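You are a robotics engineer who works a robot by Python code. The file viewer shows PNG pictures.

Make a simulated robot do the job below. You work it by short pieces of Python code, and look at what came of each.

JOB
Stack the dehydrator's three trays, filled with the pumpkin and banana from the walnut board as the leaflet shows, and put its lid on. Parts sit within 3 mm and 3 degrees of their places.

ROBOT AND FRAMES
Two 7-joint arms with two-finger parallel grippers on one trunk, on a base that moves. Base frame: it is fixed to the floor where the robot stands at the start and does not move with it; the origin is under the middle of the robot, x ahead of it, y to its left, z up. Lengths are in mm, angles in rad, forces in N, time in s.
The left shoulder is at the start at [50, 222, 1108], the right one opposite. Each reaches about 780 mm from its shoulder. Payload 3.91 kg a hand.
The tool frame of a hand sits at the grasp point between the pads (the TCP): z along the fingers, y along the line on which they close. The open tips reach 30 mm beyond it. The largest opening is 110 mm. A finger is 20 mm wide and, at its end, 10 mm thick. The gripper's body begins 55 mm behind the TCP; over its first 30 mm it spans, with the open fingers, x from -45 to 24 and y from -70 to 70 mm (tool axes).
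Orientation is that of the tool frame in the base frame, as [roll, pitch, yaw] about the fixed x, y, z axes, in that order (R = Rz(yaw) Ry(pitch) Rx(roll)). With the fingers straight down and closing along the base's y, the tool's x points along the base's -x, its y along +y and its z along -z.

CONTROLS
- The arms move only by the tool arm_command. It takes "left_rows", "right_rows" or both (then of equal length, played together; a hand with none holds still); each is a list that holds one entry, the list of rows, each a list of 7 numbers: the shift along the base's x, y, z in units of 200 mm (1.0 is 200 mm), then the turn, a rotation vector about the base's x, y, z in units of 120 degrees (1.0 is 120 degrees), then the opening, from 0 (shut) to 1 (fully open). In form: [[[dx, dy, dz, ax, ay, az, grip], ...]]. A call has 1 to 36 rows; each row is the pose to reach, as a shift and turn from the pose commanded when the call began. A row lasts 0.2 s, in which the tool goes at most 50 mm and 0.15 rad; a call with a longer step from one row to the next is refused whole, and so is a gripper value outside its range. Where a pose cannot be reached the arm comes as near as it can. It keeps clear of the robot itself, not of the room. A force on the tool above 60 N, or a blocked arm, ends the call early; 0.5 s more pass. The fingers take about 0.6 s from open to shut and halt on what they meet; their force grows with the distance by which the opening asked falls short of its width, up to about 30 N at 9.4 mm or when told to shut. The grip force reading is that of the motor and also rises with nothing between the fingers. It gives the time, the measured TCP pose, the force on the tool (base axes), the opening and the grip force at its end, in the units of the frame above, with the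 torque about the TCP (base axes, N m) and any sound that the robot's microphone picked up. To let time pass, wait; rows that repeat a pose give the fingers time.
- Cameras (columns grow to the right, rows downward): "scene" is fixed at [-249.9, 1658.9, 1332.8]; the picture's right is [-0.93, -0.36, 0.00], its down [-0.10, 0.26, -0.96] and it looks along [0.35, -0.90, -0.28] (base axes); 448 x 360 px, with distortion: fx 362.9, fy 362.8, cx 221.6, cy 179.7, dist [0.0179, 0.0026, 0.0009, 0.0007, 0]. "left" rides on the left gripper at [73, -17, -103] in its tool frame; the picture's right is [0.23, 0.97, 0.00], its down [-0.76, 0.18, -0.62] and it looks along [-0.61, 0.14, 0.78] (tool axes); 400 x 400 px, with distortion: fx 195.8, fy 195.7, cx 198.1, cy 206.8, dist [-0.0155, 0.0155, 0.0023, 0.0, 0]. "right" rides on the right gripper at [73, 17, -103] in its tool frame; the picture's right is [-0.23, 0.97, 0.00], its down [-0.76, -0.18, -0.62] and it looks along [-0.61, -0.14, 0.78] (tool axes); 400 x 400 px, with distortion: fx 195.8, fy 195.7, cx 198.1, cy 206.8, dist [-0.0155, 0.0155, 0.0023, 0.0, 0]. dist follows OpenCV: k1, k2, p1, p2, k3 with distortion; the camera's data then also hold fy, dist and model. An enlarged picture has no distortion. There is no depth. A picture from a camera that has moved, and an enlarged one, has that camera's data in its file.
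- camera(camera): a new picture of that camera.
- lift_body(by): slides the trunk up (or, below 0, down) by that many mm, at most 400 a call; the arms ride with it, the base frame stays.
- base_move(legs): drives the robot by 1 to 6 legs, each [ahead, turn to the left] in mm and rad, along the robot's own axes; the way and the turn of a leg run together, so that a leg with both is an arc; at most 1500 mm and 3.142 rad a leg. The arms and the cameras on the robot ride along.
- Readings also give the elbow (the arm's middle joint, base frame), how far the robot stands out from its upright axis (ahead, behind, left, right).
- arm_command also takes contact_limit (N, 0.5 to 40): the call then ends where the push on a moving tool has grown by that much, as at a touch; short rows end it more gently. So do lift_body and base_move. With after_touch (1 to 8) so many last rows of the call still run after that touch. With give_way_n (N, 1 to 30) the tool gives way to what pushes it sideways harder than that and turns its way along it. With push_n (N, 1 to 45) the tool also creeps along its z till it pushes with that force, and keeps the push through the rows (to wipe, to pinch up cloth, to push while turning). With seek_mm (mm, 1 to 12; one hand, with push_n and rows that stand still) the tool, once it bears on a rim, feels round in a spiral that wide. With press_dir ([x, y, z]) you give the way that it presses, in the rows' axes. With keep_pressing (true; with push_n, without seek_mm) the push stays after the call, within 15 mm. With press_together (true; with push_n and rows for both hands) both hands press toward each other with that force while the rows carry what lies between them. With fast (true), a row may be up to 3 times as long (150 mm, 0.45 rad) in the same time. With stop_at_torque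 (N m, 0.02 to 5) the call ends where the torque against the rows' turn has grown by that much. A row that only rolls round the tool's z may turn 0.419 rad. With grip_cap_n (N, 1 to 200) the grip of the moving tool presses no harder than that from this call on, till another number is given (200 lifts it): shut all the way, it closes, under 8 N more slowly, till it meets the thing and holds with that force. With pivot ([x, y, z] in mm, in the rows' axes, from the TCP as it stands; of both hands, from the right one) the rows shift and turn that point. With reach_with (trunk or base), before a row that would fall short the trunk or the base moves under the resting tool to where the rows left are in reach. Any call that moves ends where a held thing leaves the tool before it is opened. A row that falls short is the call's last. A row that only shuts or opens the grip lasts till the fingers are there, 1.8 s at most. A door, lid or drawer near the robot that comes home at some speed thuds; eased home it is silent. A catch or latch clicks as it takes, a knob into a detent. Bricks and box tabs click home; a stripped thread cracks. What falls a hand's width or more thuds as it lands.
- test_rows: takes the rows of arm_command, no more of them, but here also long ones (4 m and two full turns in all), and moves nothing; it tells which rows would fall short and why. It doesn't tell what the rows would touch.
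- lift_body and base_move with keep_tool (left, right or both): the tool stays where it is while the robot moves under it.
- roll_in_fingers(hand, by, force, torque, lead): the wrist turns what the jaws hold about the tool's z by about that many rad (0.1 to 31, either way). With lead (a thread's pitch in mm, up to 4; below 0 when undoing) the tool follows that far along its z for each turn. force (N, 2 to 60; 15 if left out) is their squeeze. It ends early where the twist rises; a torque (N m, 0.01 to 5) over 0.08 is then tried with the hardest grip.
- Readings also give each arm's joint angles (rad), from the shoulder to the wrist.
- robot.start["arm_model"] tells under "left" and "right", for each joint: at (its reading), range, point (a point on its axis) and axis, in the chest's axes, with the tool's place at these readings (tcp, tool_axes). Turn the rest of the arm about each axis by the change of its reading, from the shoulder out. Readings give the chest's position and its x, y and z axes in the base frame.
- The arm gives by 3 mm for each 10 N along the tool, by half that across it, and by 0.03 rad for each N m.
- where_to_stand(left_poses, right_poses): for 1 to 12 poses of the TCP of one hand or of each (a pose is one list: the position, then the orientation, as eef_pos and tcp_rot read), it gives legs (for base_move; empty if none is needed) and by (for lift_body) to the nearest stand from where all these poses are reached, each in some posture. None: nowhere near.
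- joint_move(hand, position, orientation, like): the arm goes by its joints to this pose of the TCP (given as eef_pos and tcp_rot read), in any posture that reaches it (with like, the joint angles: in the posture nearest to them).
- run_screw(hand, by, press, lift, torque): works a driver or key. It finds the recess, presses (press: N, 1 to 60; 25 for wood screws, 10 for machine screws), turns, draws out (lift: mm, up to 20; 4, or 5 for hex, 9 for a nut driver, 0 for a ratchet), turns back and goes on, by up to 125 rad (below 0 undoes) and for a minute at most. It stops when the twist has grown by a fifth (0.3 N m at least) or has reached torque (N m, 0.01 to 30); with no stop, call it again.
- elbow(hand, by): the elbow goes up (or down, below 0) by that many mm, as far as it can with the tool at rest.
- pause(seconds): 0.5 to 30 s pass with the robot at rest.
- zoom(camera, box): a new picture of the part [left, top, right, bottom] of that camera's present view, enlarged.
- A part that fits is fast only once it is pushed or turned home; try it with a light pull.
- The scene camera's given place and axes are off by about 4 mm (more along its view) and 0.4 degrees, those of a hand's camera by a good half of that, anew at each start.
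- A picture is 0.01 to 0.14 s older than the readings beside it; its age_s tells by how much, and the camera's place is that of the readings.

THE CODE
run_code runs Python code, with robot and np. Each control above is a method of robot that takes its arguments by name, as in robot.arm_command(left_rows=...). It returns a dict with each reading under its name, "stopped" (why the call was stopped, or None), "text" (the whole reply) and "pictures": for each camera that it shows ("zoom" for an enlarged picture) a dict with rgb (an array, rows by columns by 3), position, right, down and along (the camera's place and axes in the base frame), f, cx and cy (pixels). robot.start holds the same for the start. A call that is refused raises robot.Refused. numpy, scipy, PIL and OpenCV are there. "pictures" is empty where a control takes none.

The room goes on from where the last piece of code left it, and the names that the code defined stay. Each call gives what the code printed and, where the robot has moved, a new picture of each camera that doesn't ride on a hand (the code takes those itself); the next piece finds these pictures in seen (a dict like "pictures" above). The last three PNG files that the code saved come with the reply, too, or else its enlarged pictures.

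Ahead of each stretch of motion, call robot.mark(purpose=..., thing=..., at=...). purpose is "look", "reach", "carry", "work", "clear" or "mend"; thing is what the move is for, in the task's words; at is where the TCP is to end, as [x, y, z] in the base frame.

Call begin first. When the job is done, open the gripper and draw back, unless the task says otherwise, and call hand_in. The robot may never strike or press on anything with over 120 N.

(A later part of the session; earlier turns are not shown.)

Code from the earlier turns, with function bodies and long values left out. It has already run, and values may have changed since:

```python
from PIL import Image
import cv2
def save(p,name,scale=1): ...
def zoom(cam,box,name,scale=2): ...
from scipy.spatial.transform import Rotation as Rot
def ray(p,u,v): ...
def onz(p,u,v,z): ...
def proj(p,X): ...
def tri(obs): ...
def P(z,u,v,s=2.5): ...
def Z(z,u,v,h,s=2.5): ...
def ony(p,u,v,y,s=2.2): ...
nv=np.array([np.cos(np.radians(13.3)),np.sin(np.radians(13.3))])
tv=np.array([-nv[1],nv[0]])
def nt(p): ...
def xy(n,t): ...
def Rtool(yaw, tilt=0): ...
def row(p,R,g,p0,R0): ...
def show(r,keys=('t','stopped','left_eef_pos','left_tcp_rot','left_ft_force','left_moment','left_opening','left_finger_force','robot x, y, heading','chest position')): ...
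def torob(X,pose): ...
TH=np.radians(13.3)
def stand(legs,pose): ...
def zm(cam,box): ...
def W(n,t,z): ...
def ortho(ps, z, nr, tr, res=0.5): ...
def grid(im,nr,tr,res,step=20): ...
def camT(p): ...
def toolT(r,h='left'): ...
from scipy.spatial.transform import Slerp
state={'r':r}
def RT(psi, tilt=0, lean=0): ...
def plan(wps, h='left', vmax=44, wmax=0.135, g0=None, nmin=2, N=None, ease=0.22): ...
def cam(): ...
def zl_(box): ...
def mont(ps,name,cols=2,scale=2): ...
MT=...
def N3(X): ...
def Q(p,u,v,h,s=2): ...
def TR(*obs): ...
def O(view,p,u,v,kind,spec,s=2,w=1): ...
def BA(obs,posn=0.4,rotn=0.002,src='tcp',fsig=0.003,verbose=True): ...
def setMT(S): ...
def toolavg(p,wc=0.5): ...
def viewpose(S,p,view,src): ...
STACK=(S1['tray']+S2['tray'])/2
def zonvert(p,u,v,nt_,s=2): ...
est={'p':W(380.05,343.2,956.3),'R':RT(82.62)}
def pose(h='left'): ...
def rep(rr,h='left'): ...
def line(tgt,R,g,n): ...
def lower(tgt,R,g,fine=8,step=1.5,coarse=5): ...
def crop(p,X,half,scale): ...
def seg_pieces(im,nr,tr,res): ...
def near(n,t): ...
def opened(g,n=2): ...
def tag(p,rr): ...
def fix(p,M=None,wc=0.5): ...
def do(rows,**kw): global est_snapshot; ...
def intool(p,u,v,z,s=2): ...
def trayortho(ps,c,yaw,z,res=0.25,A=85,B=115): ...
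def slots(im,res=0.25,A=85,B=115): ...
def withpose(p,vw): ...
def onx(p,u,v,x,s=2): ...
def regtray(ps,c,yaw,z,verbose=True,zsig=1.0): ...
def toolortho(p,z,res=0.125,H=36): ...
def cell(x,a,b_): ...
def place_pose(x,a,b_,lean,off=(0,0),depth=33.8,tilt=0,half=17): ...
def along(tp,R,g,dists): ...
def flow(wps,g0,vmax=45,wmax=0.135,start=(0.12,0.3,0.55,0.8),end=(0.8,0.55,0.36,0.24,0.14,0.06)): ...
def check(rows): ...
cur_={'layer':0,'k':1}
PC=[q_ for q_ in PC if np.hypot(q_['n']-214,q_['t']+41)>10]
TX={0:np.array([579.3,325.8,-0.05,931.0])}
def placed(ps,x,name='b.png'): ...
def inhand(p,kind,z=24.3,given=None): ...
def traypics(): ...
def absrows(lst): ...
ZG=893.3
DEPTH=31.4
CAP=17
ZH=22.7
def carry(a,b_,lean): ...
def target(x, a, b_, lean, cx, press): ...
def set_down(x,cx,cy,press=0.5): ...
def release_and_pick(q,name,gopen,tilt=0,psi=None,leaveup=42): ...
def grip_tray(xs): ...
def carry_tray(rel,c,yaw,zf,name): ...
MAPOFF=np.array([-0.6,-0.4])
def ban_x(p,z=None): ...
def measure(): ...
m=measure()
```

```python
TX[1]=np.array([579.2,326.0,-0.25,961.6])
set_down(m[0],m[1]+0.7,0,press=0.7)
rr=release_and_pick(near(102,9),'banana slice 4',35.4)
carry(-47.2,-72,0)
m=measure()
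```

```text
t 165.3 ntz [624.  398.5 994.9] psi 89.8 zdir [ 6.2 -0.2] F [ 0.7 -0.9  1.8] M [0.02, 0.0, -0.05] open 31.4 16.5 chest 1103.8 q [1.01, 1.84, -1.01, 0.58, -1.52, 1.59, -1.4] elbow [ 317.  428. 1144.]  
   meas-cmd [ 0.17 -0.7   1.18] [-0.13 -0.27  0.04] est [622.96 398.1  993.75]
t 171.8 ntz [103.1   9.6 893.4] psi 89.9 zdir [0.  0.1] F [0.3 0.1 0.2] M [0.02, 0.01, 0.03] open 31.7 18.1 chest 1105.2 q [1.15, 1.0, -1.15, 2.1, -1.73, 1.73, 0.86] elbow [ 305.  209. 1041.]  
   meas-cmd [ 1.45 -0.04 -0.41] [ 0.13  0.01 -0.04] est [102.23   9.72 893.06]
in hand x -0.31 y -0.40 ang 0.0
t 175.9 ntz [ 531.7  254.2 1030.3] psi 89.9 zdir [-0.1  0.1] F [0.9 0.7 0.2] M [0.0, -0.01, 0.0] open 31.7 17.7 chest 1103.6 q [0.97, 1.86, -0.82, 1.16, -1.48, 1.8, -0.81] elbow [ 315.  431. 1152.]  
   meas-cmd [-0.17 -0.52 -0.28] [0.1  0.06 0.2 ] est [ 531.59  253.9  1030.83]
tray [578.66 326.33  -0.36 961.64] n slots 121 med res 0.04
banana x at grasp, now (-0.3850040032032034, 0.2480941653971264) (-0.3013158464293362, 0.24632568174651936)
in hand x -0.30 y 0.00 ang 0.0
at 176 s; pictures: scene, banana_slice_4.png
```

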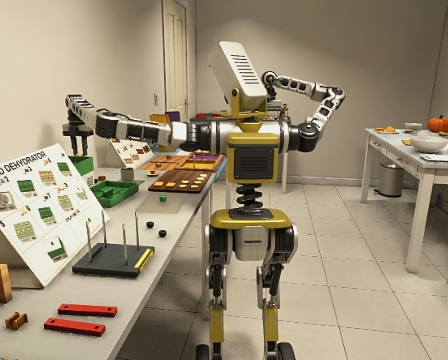

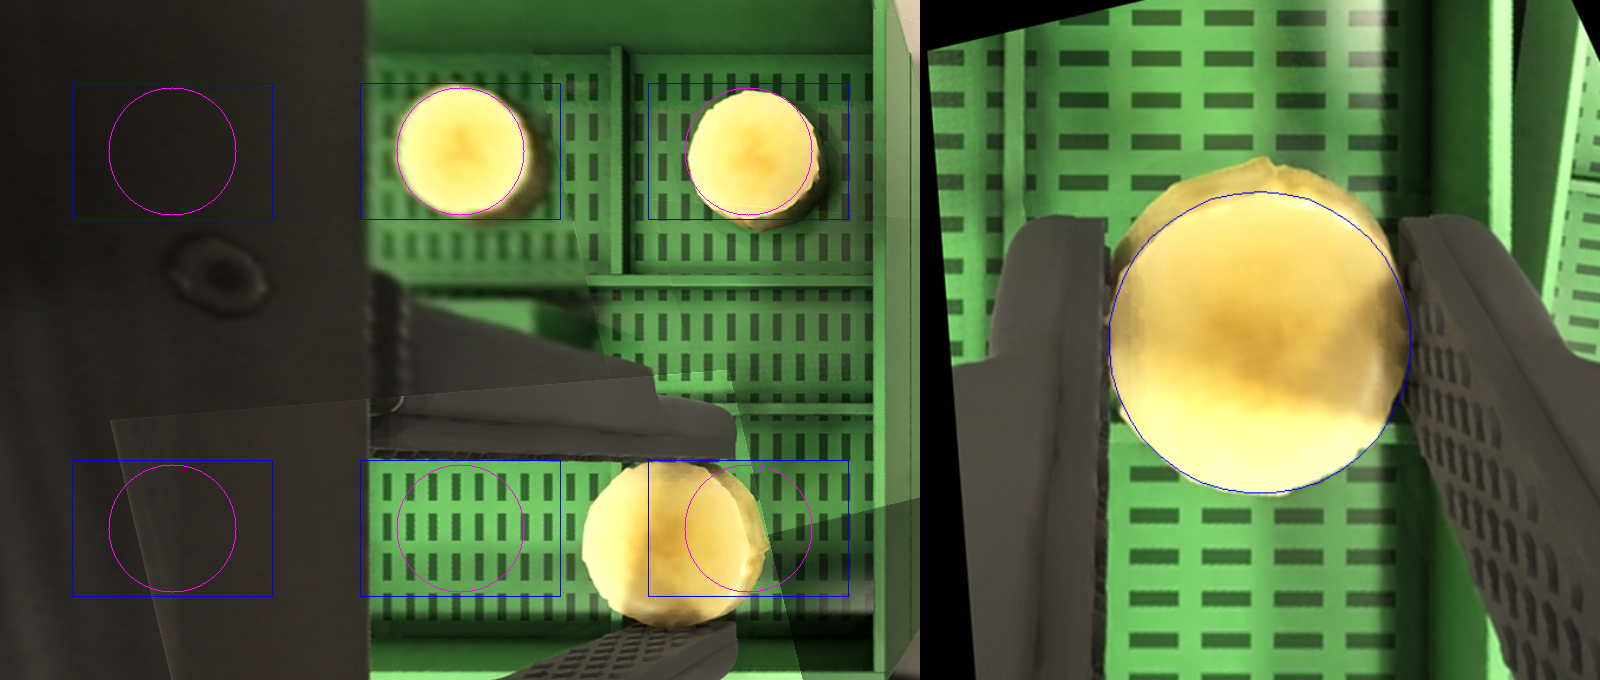

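```python
set_down(m[0],m[1]+0.7,0,press=0.6)
rr=release_and_pick(near(48,12),'banana slice 5',35.6)
carry(-47.2,0,0)
m=measure()
```

```text
t 177.8 ntz [529.9 254.9 992.3] psi 89.5 zdir [-0.   0.1] F [ 0.2 -0.4 -0.7] M [-0.02, -0.03, 0.01] open 31.7 17.0 chest 1103.6 q [1.0, 1.9, -0.99, 1.22, -1.42, 1.66, -0.81] elbow [ 310.  441. 1155.]  
   meas-cmd [-0.39 -0.23  0.44] [ 0.15  0.06 -0.17] est [530.9  254.95 992.58]
t 183.8 ntz [ 46.5  13.1 892.6] psi 90.0 zdir [-0.1 -0.2] F [-0.1 -0.1 -0.2] M [-0.02, 0.04, 0.02] open 31.4 17.8 chest 1102.3 q [1.28, 0.87, -1.31, 2.15, -1.71, 1.7, 1.06] elbow [ 287.  171. 1047.]  
   meas-cmd [-1.14  0.12 -0.63] [-0.27 -0.   -0.02] est [ 46.82  12.99 892.92]
in hand x 0.54 y -0.24 ang 0.0
t 188.4 ntz [ 533.1  326.5 1032.4] psi 89.9 zdir [0.  0.2] F [-1.   0.3 -0.7] M [0.0, 0.02, 0.02] open 31.4 17.6 chest 1103.7 q [1.07, 2.04, -1.02, 1.2, -1.4, 1.74, -0.95] elbow [ 291.  476. 1171.]  
   meas-cmd [0.42 0.48 0.89] [ 0.17 -0.1   0.17] est [ 532.25  326.49 1031.53]
tray [578.24 325.66  -0.15 961.15] n slots 141 med res 0.04
banana x at grasp, now (0.48140646055101755, 0.2636857064292985) (0.5736841535706638, 0.3034915402164206)
in hand x 0.57 y 0.00 ang 0.0
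at 188 s; pictures: scene, banana_slice_5.png
```

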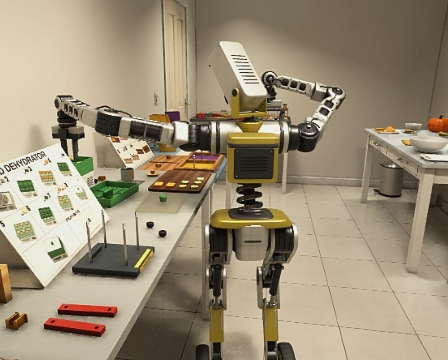

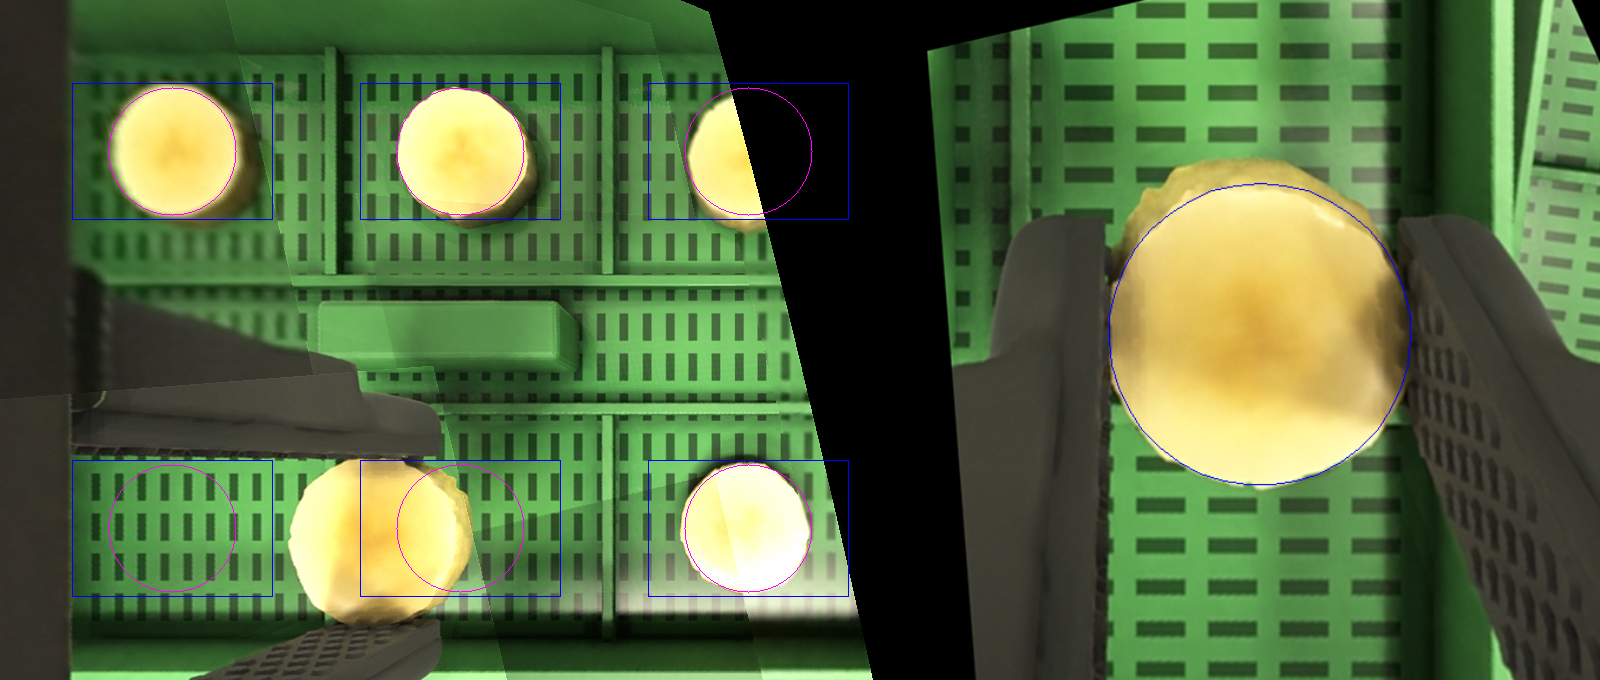

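```python
set_down(m[0],m[1]+0.3,0,press=0.7)
rr=release_and_pick(near(50,72),'banana slice 6',35.6)
carry(-47.2,72,0)
m=measure()
```

```text
t 190.0 ntz [531.5 327.  994.8] psi 90.0 zdir [0.1 0.1] F [-0.4 -0.4  3.8] M [-0.05, -0.02, 0.01] open 31.4 17.7 chest 1107.1 q [1.16, 2.05, -1.19, 1.26, -1.4, 1.63, -0.93] elbow [ 289.  482. 1163.]  
   meas-cmd [-0.19  0.33  1.94] [ 0.1  -0.21  0.12] est [530.98 326.75 992.43]
t 196.0 ntz [ 49.8  71.8 893. ] psi 89.9 zdir [-0.1  0.1] F [ 0.1 -0.  -0.1] M [-0.03, 0.0, 0.01] open 31.5 14.2 chest 1104.9 q [1.18, 0.98, -1.24, 2.37, -1.72, 1.72, 1.16] elbow [ 304.  204. 1042.]  
   meas-cmd [ 0.01 -0.68 -0.41] [ 0.09  0.03 -0.11] est [ 50.12  72.14 893.05]
in hand x -20.78 y 0.00 ang 0.0
Traceback (most recent call last):
  File "code66", line 2, in <module>
    rr=release_and_pick(near(50,72),'banana slice 6',35.6)
  File "code55", line 54, in release_and_pick
    assert abs(cx)<3.5
           ^^^^^^^^^^^
AssertionError
at 196 s; pictures: scene, 444_zoom.png
```

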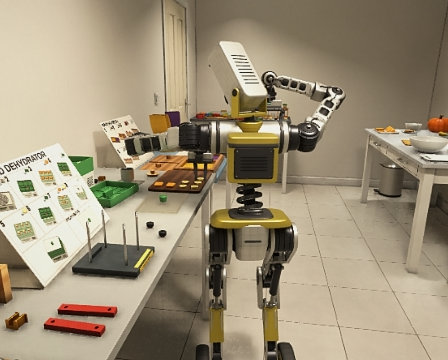

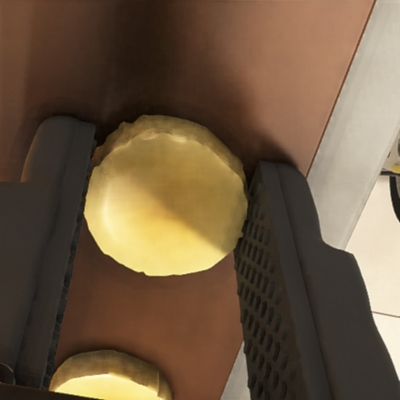

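```python
_inhand=inhand
def inhand(p,kind,z=24.3,given=None):
    if kind=='B' and given is None: given=(ban_x(p,z)[0],0)
    if given is None: return _inhand(p,kind,z)
    im,xs,ys=toolortho(p,z);cx,cy=given;a=np.linspace(0,2*np.pi,40);pts=np.c_[cx+16*np.cos(a),cy+16*np.sin(a)]
    if kind=='P': pts=np.array([(25+cx,-17),(25+cx,17),(cx-25,17),(cx-25,-17)])
    cv2.polylines(im,[np.int32(np.c_[(pts[:,1]+36)/.125,(36-pts[:,0])/.125])],True,(0,0,255),1);print('in hand x %.2f'%cx);return cx,cy,im
print(ban_x(state['grasp']))
assert abs(ban_x(state['grasp'])[0])<3
carry(-47.2,72,0)
m=measure()
```

```text
(-1.6587663544982885, 0.25635604442072324)
t 200.5 ntz [ 530.4  399.8 1030.2] psi 89.9 zdir [ 0.  -0.1] F [-0.1 -0.3  0. ] M [-0.03, 0.02, 0.04] open 31.5 14.2 chest 1107.9 q [1.16, 2.16, -1.16, 1.17, -1.39, 1.72, -1.11] elbow [ 268.  507. 1173.]  
   meas-cmd [-1.4   1.06 -0.88] [-0.01 -0.03  0.19] est [ 531.47  398.84 1030.47]
tray [577.4  325.92  -0.23 962.  ] n slots 126 med res 0.04
banana x at grasp, now (-1.6587663544982885, 0.25635604442072324) (-1.6587663544982885, 0.2570570261547621)
in hand x -1.66
at 201 s; pictures: scene, banana_slice_6.png
```

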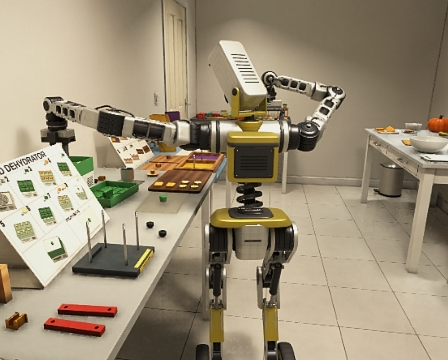

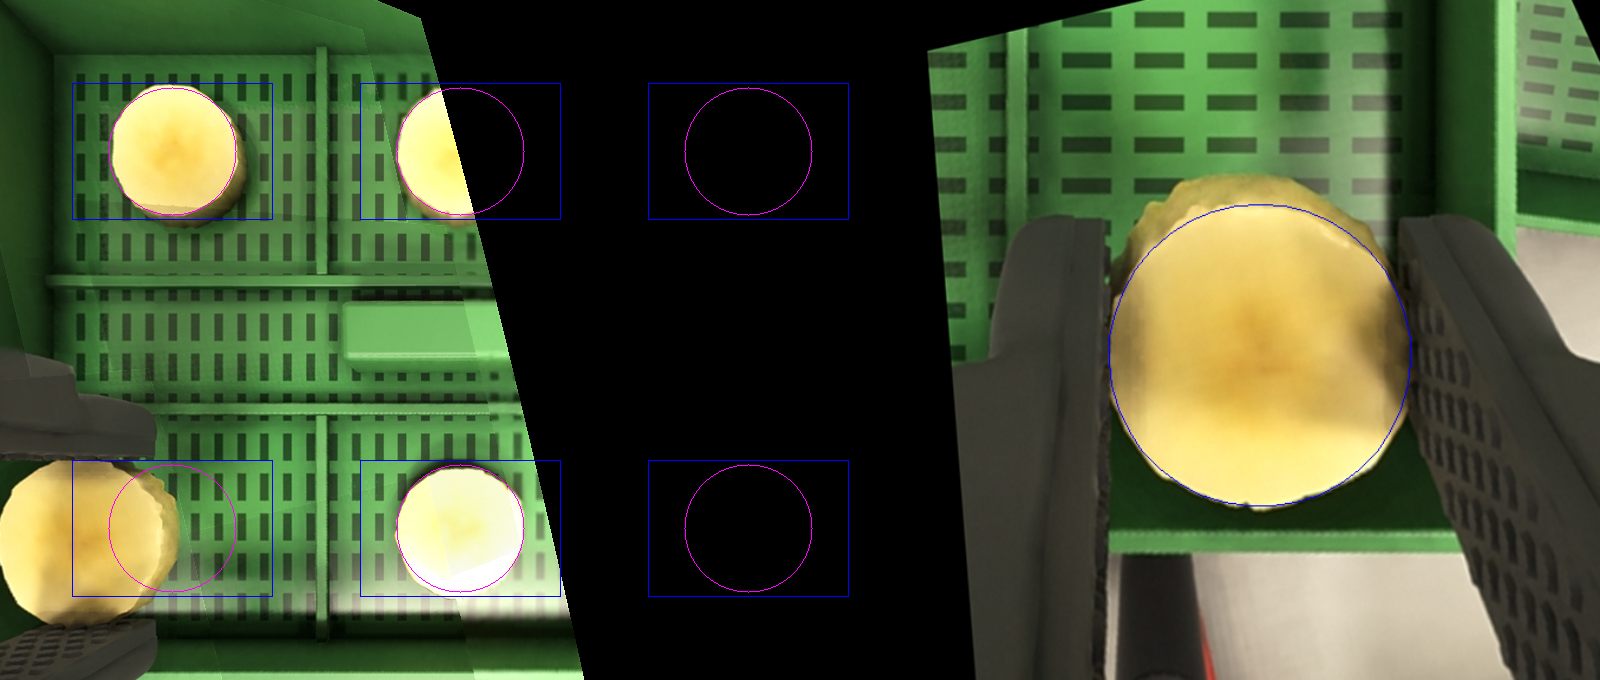

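```python
zoom('scene',[65,140,120,185],'a.png',2.5);
```

```text
at 201 s; pictures: a.png
```

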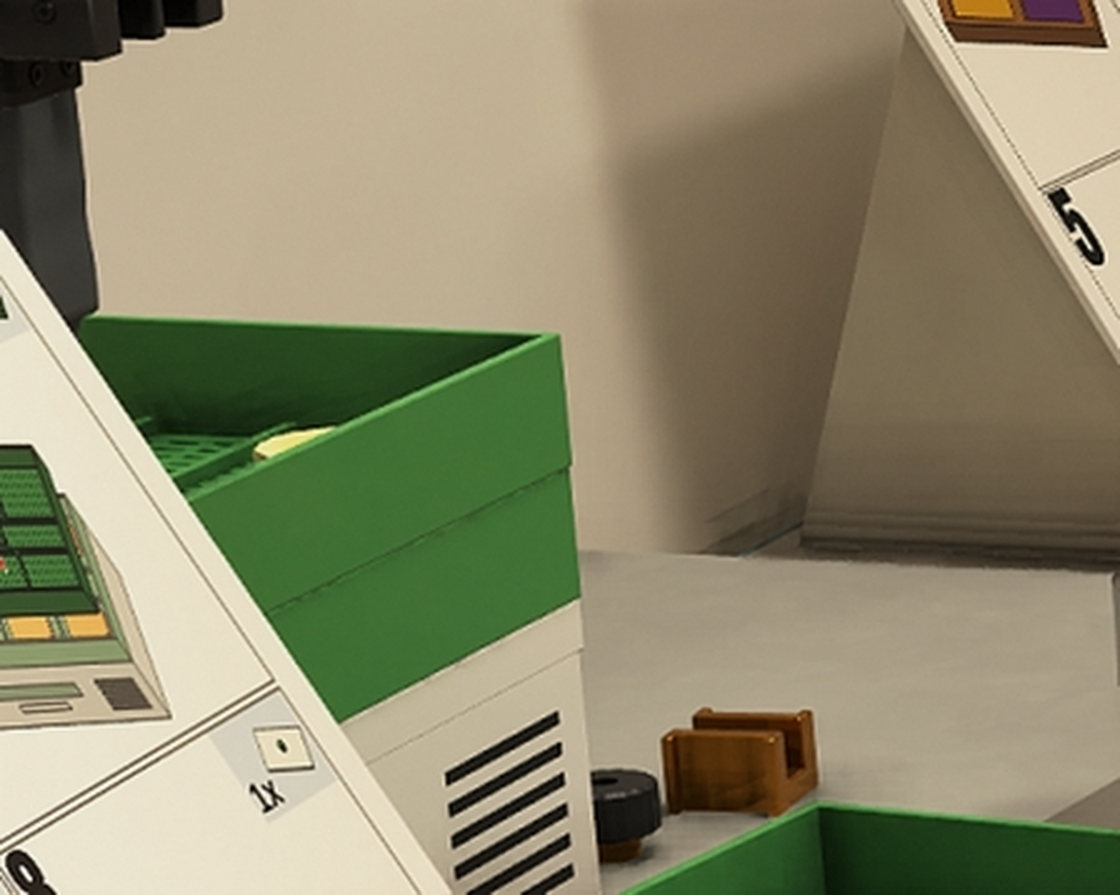

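```python
cur_['a']=-46.7
set_down(m[0],m[1]+0.3,0,press=0.6)
SLOW=(0.11,0.27,0.35,0.35,0.5,0.8)
p0,R0_=pose();n0,t0,z0=N3(p0)
pre=W(380.3,343.6,1025)
rows=opened(35.2,1)+flow([(p0+[0,0,12],R0_,35.2),(p0+[0,0,50],R0_,35.2),(W(n0-55,t0-15,z0+56),RT(88),35),(pre,RT(82.4),34)],35.2,start=SLOW,end=(0.8,0.55,0.3,0.12))
check(rows)
robot.mark(purpose='reach',thing='third tray',at=list(W(380,343.4,896)))
rr=do(rows)
TPs=[fix(zl_(b_)) for b_ in ([110,30,230,150],[190,50,310,170],[150,130,250,230])];xs3=regtray(TPs,STACK[:2],STACK[2],860)
ps=[fix(state['pic']),fix(zl_([0,110,110,220])),fix(zl_([0,20,110,130]))]
Image.fromarray(np.hstack([placed(ps,np.array([577.8,325.9,-0.2,961.6])),cv2.resize(state['pic']['rgb'],(680,680))])).save('a.png')
zoom('scene',[65,140,120,185],'b.png',2.5);
```

```text
t 202.3 ntz [530.2 397.1 992.7] psi 89.4 zdir [0.1 0.1] F [ 0.5  0.1 -0.5] M [-0.01, -0.01, 0.0] open 31.5 14.5 chest 1107.9 q [1.21, 2.16, -1.29, 1.22, -1.38, 1.62, -1.1] elbow [ 268.  512. 1164.]  
   meas-cmd [-0.09 -0.05 -0.13] [ 0.09 -0.11 -0.41] est [530.96 396.73 992.76]
t 205.1 ntz [ 381.6  342.5 1025.1] psi 82.4 zdir [0.1 0.1] F [ 0.2 -0.1 -0.3] M [-0.03, -0.02, 0.04] open 34.6 0.0 chest 1105.2 q [1.27, 2.45, -1.15, 1.96, -1.27, 1.68, -0.74] elbow [ 203.  568. 1180.]  
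   meas-cmd [ 0.96 -1.21  0.27] [ 0.12 -0.14  0.  ] est [ 380.88  342.88 1025.16]
tray [380.63 343.35  -7.65 858.95] n slots 189 med res 0.04
at 205 s; pictures: scene, a.png, b.png
```

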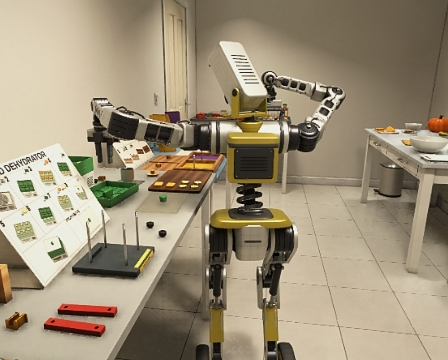

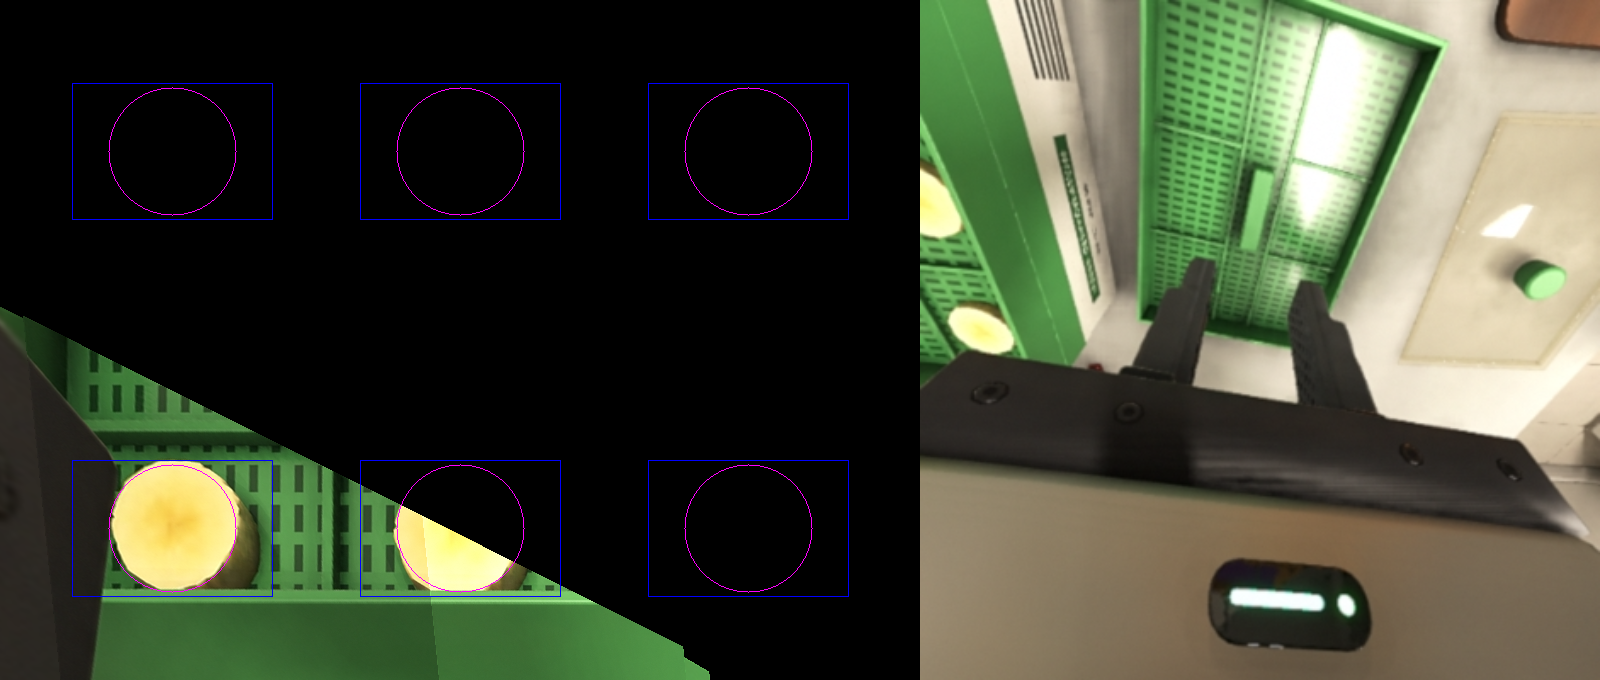

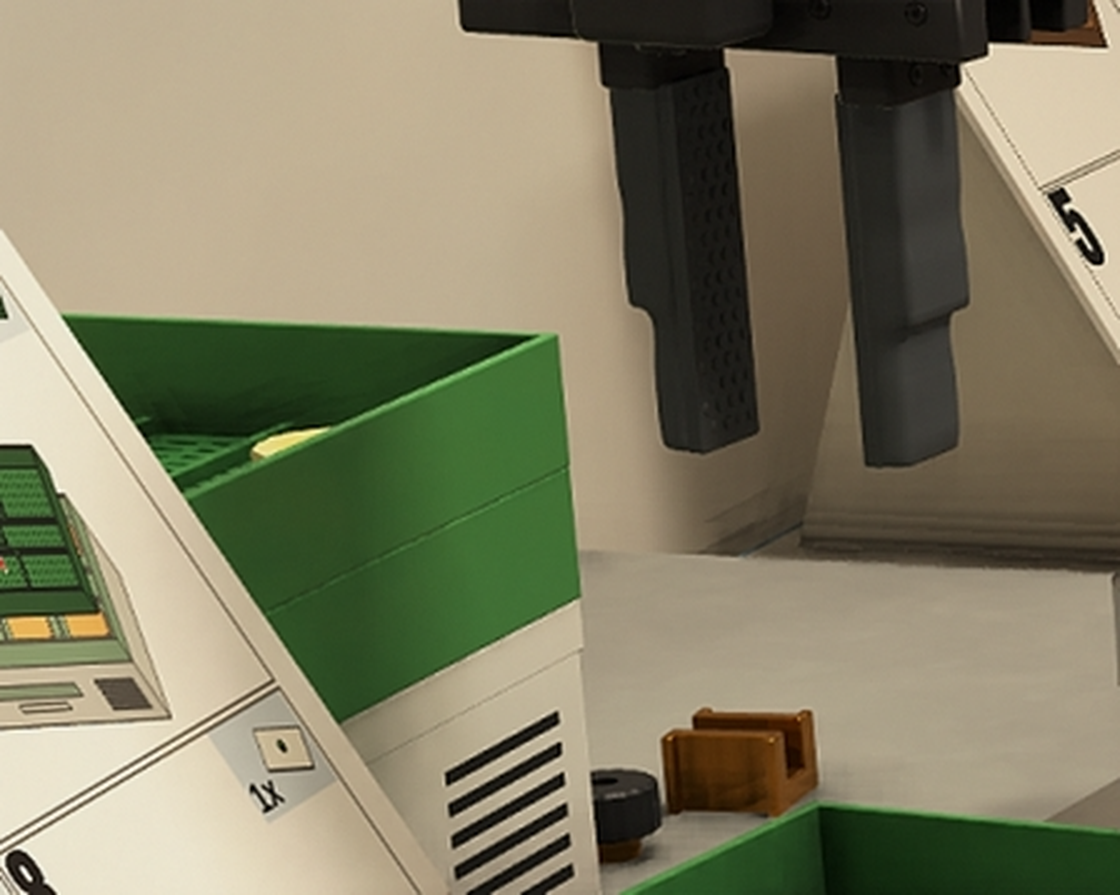

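```python
def grip_tray(xs):
    tgt=W(xs[0],xs[1],xs[3]+35.8);R=RT(90+xs[2])
    rows=flow([(tgt+[0,0,45],R,30),(tgt,R,28)],34,start=(0.15,0.4,0.7),end=(0.6,0.36,0.24,0.14,0.06));rows+=[rows[-1],rows[-1][:6]+[0.0]];check(rows)
    rr=do(rows,grip_cap_n=200);assert not rr['stopped'] and abs(rr['left_opening']-13.4)<1
    x=regtray(traypics(),xs[:2],xs[2],xs[3])
    p0,R0=pose();psi=np.degrees(np.arctan2(-R0.as_matrix()[1,0],-R0.as_matrix()[0,0])-TH)
    rel=(x[:2]-nt(p0),x[2]+90-psi,p0[2]-x[3]);print('rel',rel);return rel
xs3[3]=859.4
rel=grip_tray(xs3)
tpT,RTr=carry_tray(rel,(578.7,326.1),-0.2,991.8,'third tray onto the second')
zoom('scene',[65,130,120,175],'a.png',2.5);
```

```text
t 207.7 ntz [382.2 343.5 895.6] psi 82.4 zdir [-0.3  0.2] F [-0.   0.3 -0. ] M [0.02, -0.11, -0.02] open 13.4 30.3 chest 1107.7 q [1.36, 2.41, -1.61, 2.03, -1.51, 1.34, -0.71] elbow [ 211.  565. 1150.]  
   meas-cmd [ 0.45 -0.41 -0.01] [0.12 0.22 0.05] est [380.89 343.1  895.19]
tray [381.01 343.01  -7.63 859.33] n slots 158 med res 0.04
rel (array([ 0.11, -0.09]), np.float64(-0.012044414111628043), np.float64(35.86633066191462))
t 211.7 ntz [ 579.5  327.4 1043.8] psi 89.8 zdir [-0.1 -0.2] F [-0.3  0.5 -2.7] M [0.02, 0.0, 0.02] open 13.4 29.9 chest 1106.9 q [0.75, 1.89, -0.72, 0.81, -1.43, 1.77, -1.16] elbow [ 315.  420. 1174.]  
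   meas-cmd [0.12 1.7  0.24] [-0.21  0.04 -0.07] est [ 578.66  327.22 1043.81]
at 212 s; pictures: scene, a.png
```

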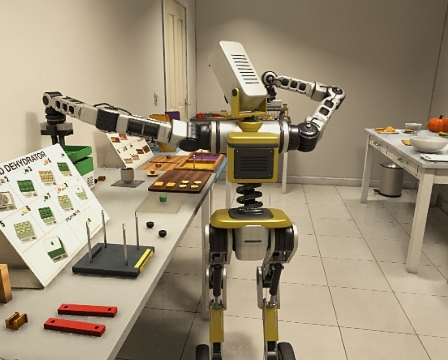

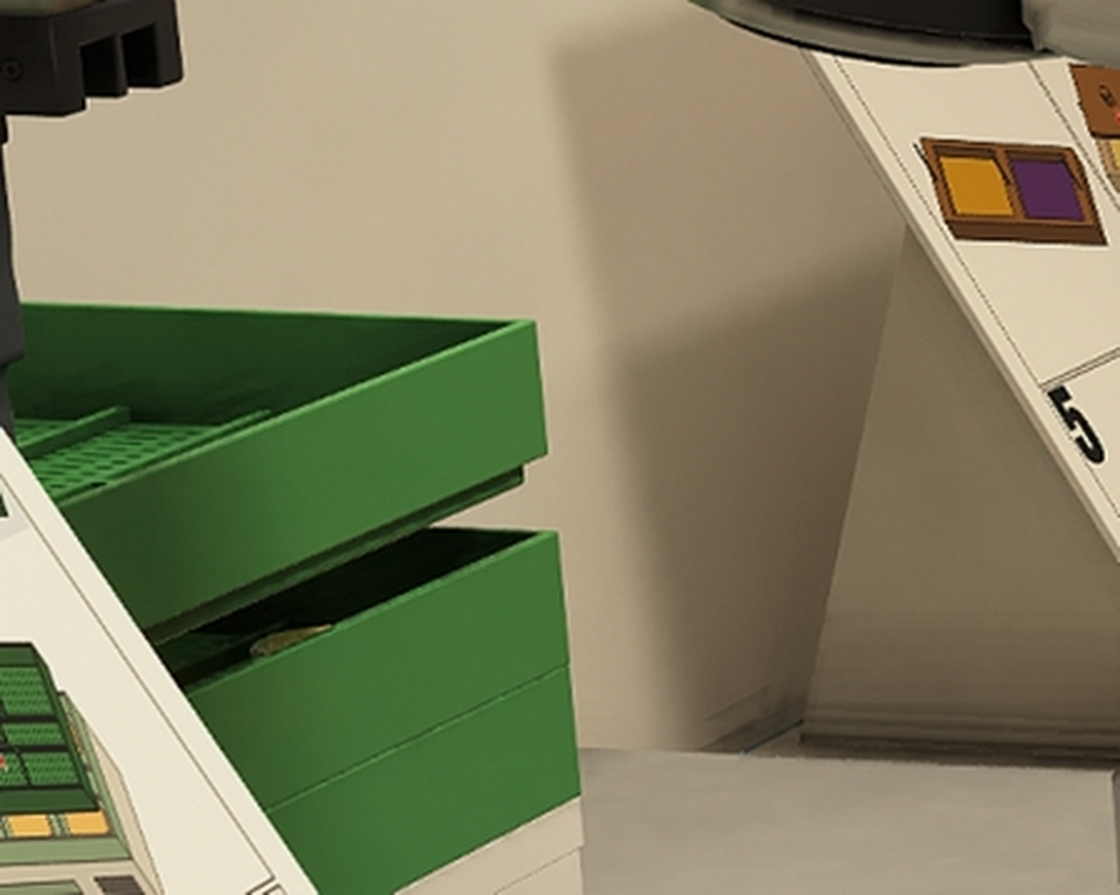

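```python
rows=lower(tpT+np.array([*(0.3*tv),-2.5]),RTr,0,fine=11)
rr=do(rows,contact_limit=5)
print('seat height vs plan',est['p'][2]-tpT[2])
zoom('scene',[65,130,120,175],'a.png',2.5)
print([(q['kind'],round(q['n']),round(q['t'])) for q in PC])
rr_=state['r'];ch=np.array(rr_['chest position']);ax=np.array(rr_['chest axes']);print(ax, N3(ch+ax@np.array([50,222.2,0])))
```

```text
t 214.4 ntz [ 578.9  325.9 1028.2] psi 89.5 zdir [-0.2 -0.1] F [ 0.1  0.4 -2.4] M [-0.01, 0.01, 0.02] open 13.4 30.2 chest 1106.8 q [0.8, 1.89, -0.82, 0.84, -1.41, 1.73, -1.14] elbow [ 315.  428. 1170.] STOP stopped in row 10 (left hand): the force on the tool changed by as much as was asked; the commanded pose now lies on the row's line, as far along as the tool got
  >> ["stopped in row 10 (left hand): the force on the tool changed by as much as was asked; the commanded pose now lies on the row's line, as far along as the tool got"]
   meas-cmd [ 0.24 -0.36  2.76] [-0.02  0.08 -0.2 ] est [ 578.83  326.13 1027.93]
seat height vs plan 0.2624765424022826
[('B', 51, 135), ('B', 53, 199), ('B', 104, 199), ('B', 107, 138), ('P', 161, 189), ('P', 216, 185)]
[[ 0.4  -0.91  0.  ]
 [ 0.91  0.4  -0.  ]
 [ 0.    0.    1.  ]] [-334.19  511.06 1106.84]
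at 214 s; pictures: scene, a.png
```

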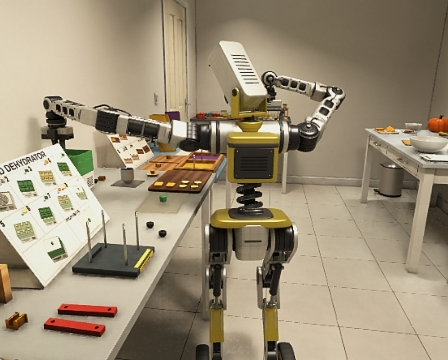

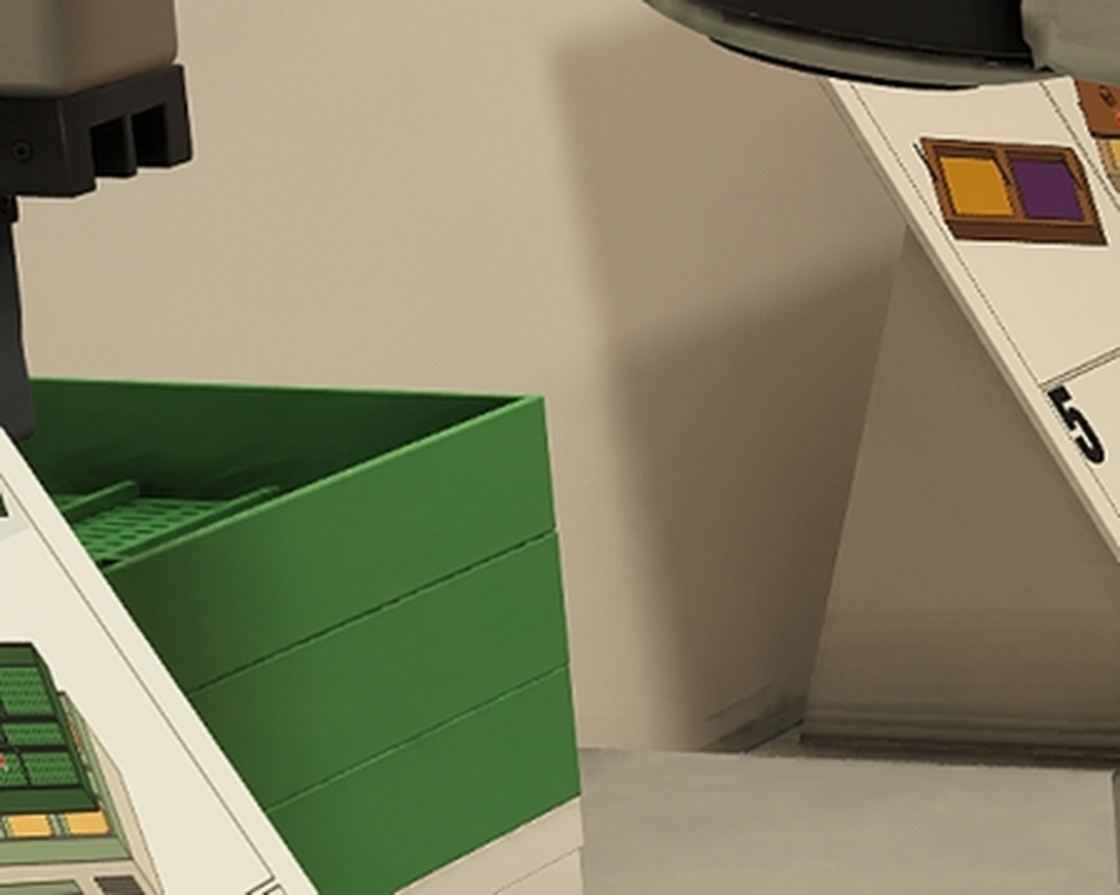

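```python
UF={'R':np.eye(3),'x0':0.0}
def toolortho(p,z,res=0.125,H=36):
    xs=np.arange(H,-H,-res);ys=np.arange(-H,H,res);Y,X=np.meshgrid(ys,xs);Ru=UF['R']
    q=dict(p);A=Ru@MT['R'];q.update(position=Ru@MT['c'],right=A[:,0],down=A[:,1],along=A[:,2])
    uv=proj(q,np.stack([X+UF['x0'],Y,np.full(X.shape,z)],-1).reshape(-1,3)).reshape(X.shape+(2,)).astype(np.float32)
    return cv2.remap(np.ascontiguousarray(p['rgb']),uv[...,0],uv[...,1],cv2.INTER_CUBIC),xs,ys
def target(x,a,b_,lean,cx,press):
    n,t=cell(x,a,b_);half=17 if cur_['kind']=='P' else 16;rel=cur_['rel']+[cx,0,-press];ps=cur_['ppsi']+x[2]
    return W(n,t,x[3]+half*abs(np.sin(np.radians(lean))))-RT(ps,0,lean).as_matrix()@rel,RT(ps,cur_['tilt'],lean)
def pick_rows(q,gopen,tilt,tk,leave=True):
    p0,R0=pose();zax=RT(90,0,cur_.get('lean',0)).as_matrix()[:,2];n0,t0,z0=N3(p0)
    n,t=np.array([q['n'],q['t']])+MAPOFF
    ps=90+(q['yaw'] if q['kind']=='P' else 0);R=RT(ps,tilt);gw=42 if q['kind']=='P' else 41
    tgt=W(n,t,ZG)
    if tilt: tgt=W(n,t+2.5,ZG-30+10*abs(np.sin(np.radians(tilt)))-0.4)-R.as_matrix()[:,2]*30
    S=Slerp([0,1],Rot.concatenate([R0,R]));wps=[]
    nu,tu,zu=n0,t0,z0
    if leave:
        up=p0-zax*48;nu,tu,zu=N3(up)
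        wps=[(p0-zax*12,R0,gopen),(up,R0,gopen),(W(nu-45,tu+(t-tu)*0.08,zu+6),S(0.1),gw)]
        if nu>560: wps+=[(W(450,tu+(t-tu)*0.35,zu+2),S(0.4),gw)]
    dv=np.array([nu-n,tu-t]);dv/=np.linalg.norm(dv)
    wps+=[(tgt+np.array([*(dv[0]*70*nv+dv[1]*70*tk*tv),0])+[0,0,975-tgt[2]],R,gw),(tgt+[0,0,35],R,gw),(tgt,R,gw)]
    rows=(opened(gopen,1) if leave else [])+flow(wps,gopen,start=SLOW if leave else (0.15,0.4,0.7));rows+=[rows[-1],rows[-1][:6]+[0.0]]
    return rows,tgt,R,ps,(n,t)
def release_and_pick(q,name,gopen,tilt=0,tk=1,ppsi=90,leave=True):
    global ZH
    rows,tgt,R,ps,(n,t)=pick_rows(q,gopen,tilt,tk,leave);check(rows)
    robot.mark(purpose='reach',thing=name,at=list(tgt))
    rr=do(rows,grip_cap_n=CAP);assert not rr['stopped']
    U=RT(ps).as_matrix();rel=U.T@(W(n,t,ZG-DEPTH)-tgt);UF.update(R=U.T@R.as_matrix(),x0=rel[0]);ZH=rel[2]-8.7
    cur_.update(kind=q['kind'],name=name,tilt=tilt,rel=rel,tk=tk,ppsi=ppsi);PC.remove(q)
    p=zl_([150,120,260,230]);state['grasp']=p
    cx,cy,imh=inhand(p,q['kind'],z=ZH);state['gim']=imh;Image.fromarray(imh).save('g.png')
    assert abs(rr['left_opening']-(33.2 if q['kind']=='P' else 31.5))<2 and abs(cx)<3.5
    return rr
cur_.update(layer=2,tilt=0,lean=0);TX[2]=np.array([578.9,326.0,-0.25,991.8])
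rr=release_and_pick(near(216,185),'pumpkin slab 7',34,tk=0.3)
carry(46.6,0,7)
m=measure()
```

```text
t 219.9 ntz [214.2 183.6 893.9] psi 95.5 zdir [-0.1 -0.1] F [ 0.2 -0.1 -0.2] M [0.02, -0.02, 0.0] open 33.0 15.0 chest 1106.4 q [0.66, 2.0, -0.96, 2.48, -1.55, 1.15, 0.5] elbow [ 303.  436. 1199.]  
   meas-cmd [-1.13 -0.1  -0.02] [-0.13  0.11 -0.06] est [215.14 184.72 893.29]
in hand x -0.91 y 0.00 ang -0.2
t 224.0 ntz [ 617.4  326.  1062.4] psi 90.0 zdir [ 6.8 -0.2] F [ 0.2  0.5 -0.1] M [0.02, 0.05, 0.02] open 33.1 17.8 chest 1104.0 q [0.31, 1.88, -0.42, 0.56, -1.36, 1.65, -1.29] elbow [ 320.  390. 1186.]  
   meas-cmd [ 0.16  0.02 -0.85] [-0.27  0.02  0.27] est [ 617.14  325.81 1062.25]
tray [578.75 325.59  -0.43 992.22] n slots 112 med res 0.04
in hand x -0.88 y 0.00 ang 0.2
at 224 s; pictures: scene, g.png, pumpkin_slab_7.png
```

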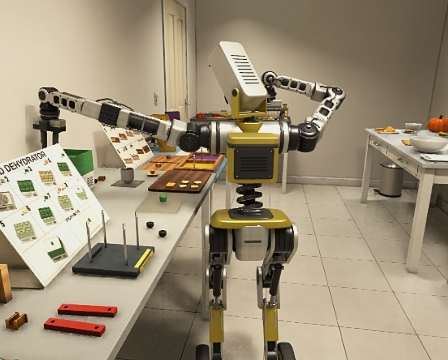

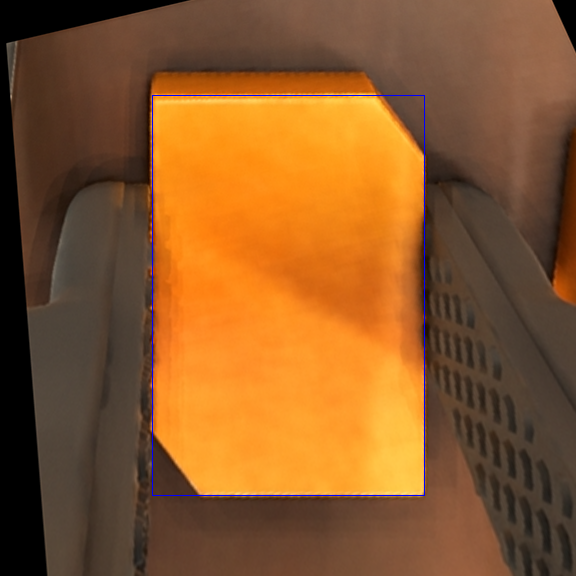

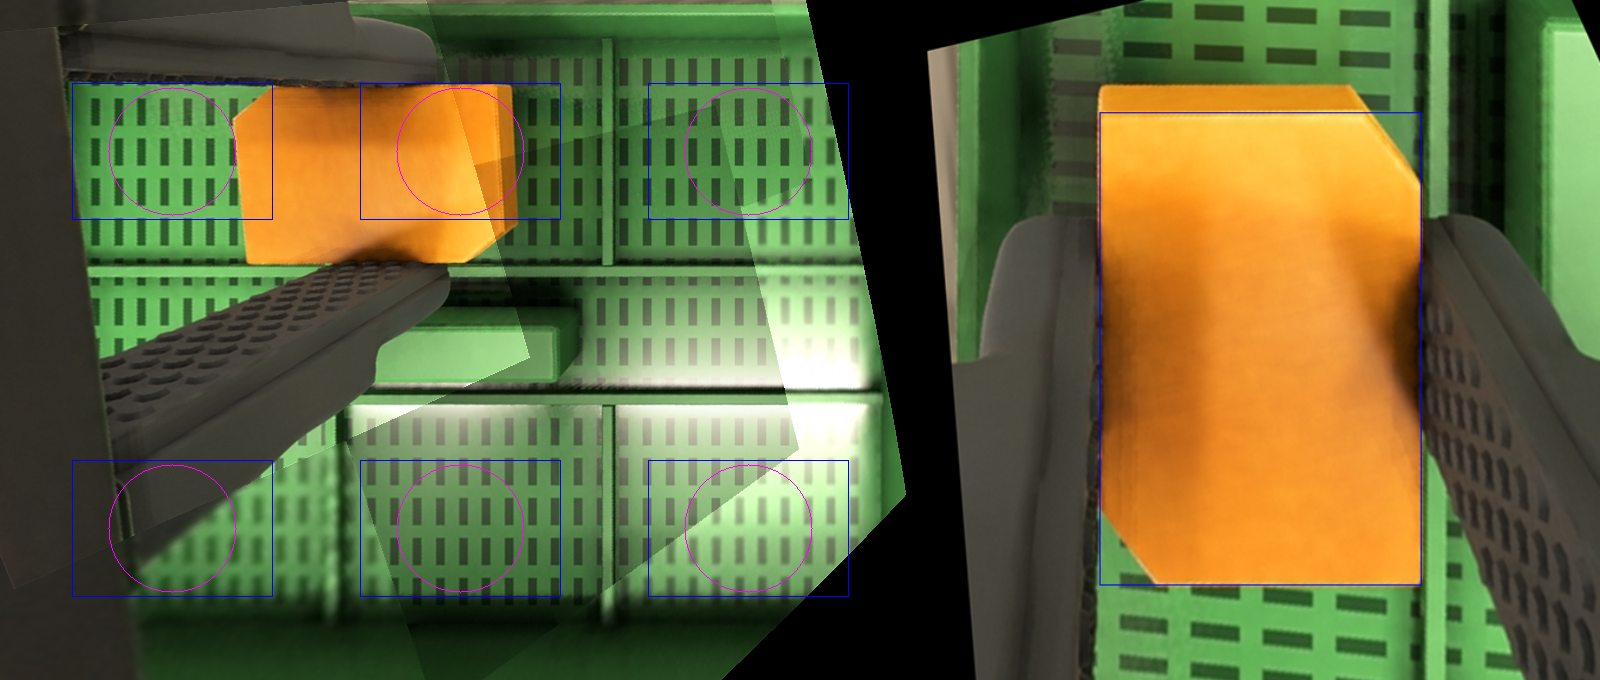

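```python
cur_['a']=47.1
set_down(m[0],m[1]+0.4,0,press=0.4)
rr=release_and_pick(near(107,138),'banana slice 7',36.8,tilt=11,tk=0.2,ppsi=10)
mont([state['pic'],state['grasp']],'a.png')
```

```text
t 225.6 ntz [ 621.9  325.1 1024.4] psi 89.5 zdir [ 7.2 -0.1] F [-0.7  0.7 -0.6] M [0.03, 0.07, -0.07] open 33.1 17.3 chest 1104.0 q [0.48, 1.84, -0.61, 0.64, -1.37, 1.57, -1.25] elbow [ 322.  401. 1174.]  
   meas-cmd [-0.18  0.03 -0.82] [-0.02 -0.4  -0.06] est [ 622.02  324.78 1024.82]
t 231.7 ntz [106.6 133.9 895.1] psi 90.2 zdir [ 0.2 11. ] F [ 0.4  0.1 -0.1] M [0.01, 0.0, 0.02] open 31.6 14.4 chest 1104.0 q [-0.6, 2.27, 0.34, 2.43, -1.26, 1.03, 0.86] elbow [ 283.  242. 1255.]  
   meas-cmd [-0.87 -0.83  0.18] [ 0.11 -0.26  0.12] est [105.98 133.52 894.37]
in hand x -0.76
at 232 s; pictures: scene, g.png, a.png
```

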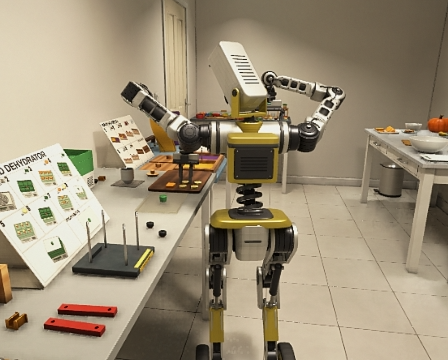

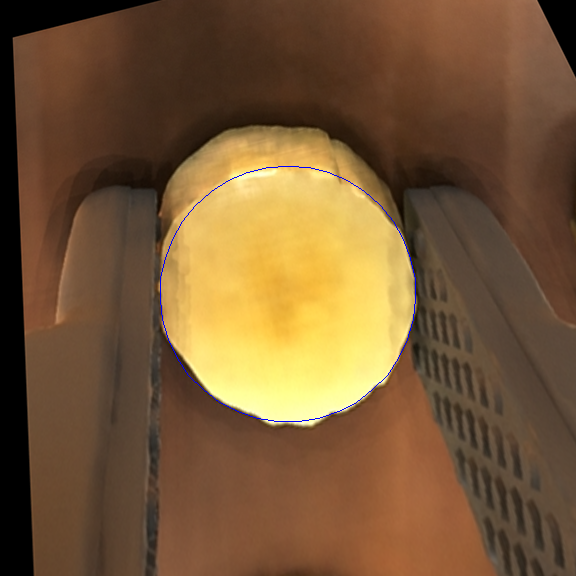

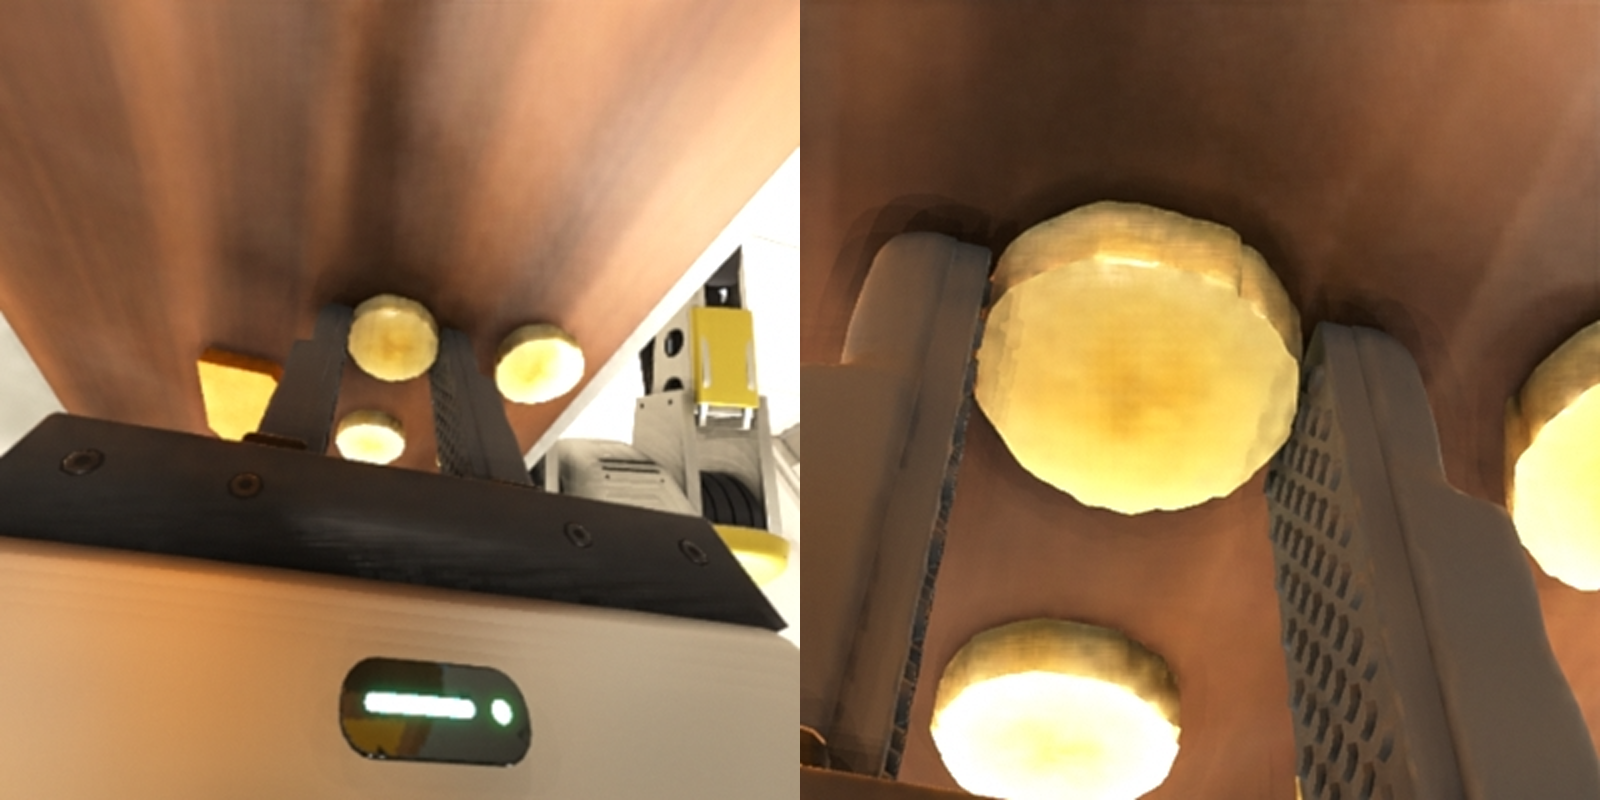

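```python
carry(47.2,-72,0)
m=measure()
```

```text
t 236.1 ntz [ 623.7  252.8 1061.6] psi 9.7 zdir [10.9  2.1] F [ 0.2  0.1 -0.4] M [-0.01, -0.03, 0.04] open 31.3 17.6 chest 1104.0 q [-0.12, 1.86, 0.04, 0.59, -1.45, 1.61, -2.54] elbow [ 324.  354. 1184.]  
   meas-cmd [ 0.66  0.29 -0.49] [ 0.13 -0.16  0.02] est [ 623.    253.42 1061.87]
tray [577.46 325.88  -0.49 991.69] n slots 122 med res 0.04
banana x at grasp, now (-0.7600040032032034, 0.3394559659123046) (-0.625, 0.561952753374656)
in hand x -0.62
at 236 s; pictures: scene, banana_slice_7.png
```

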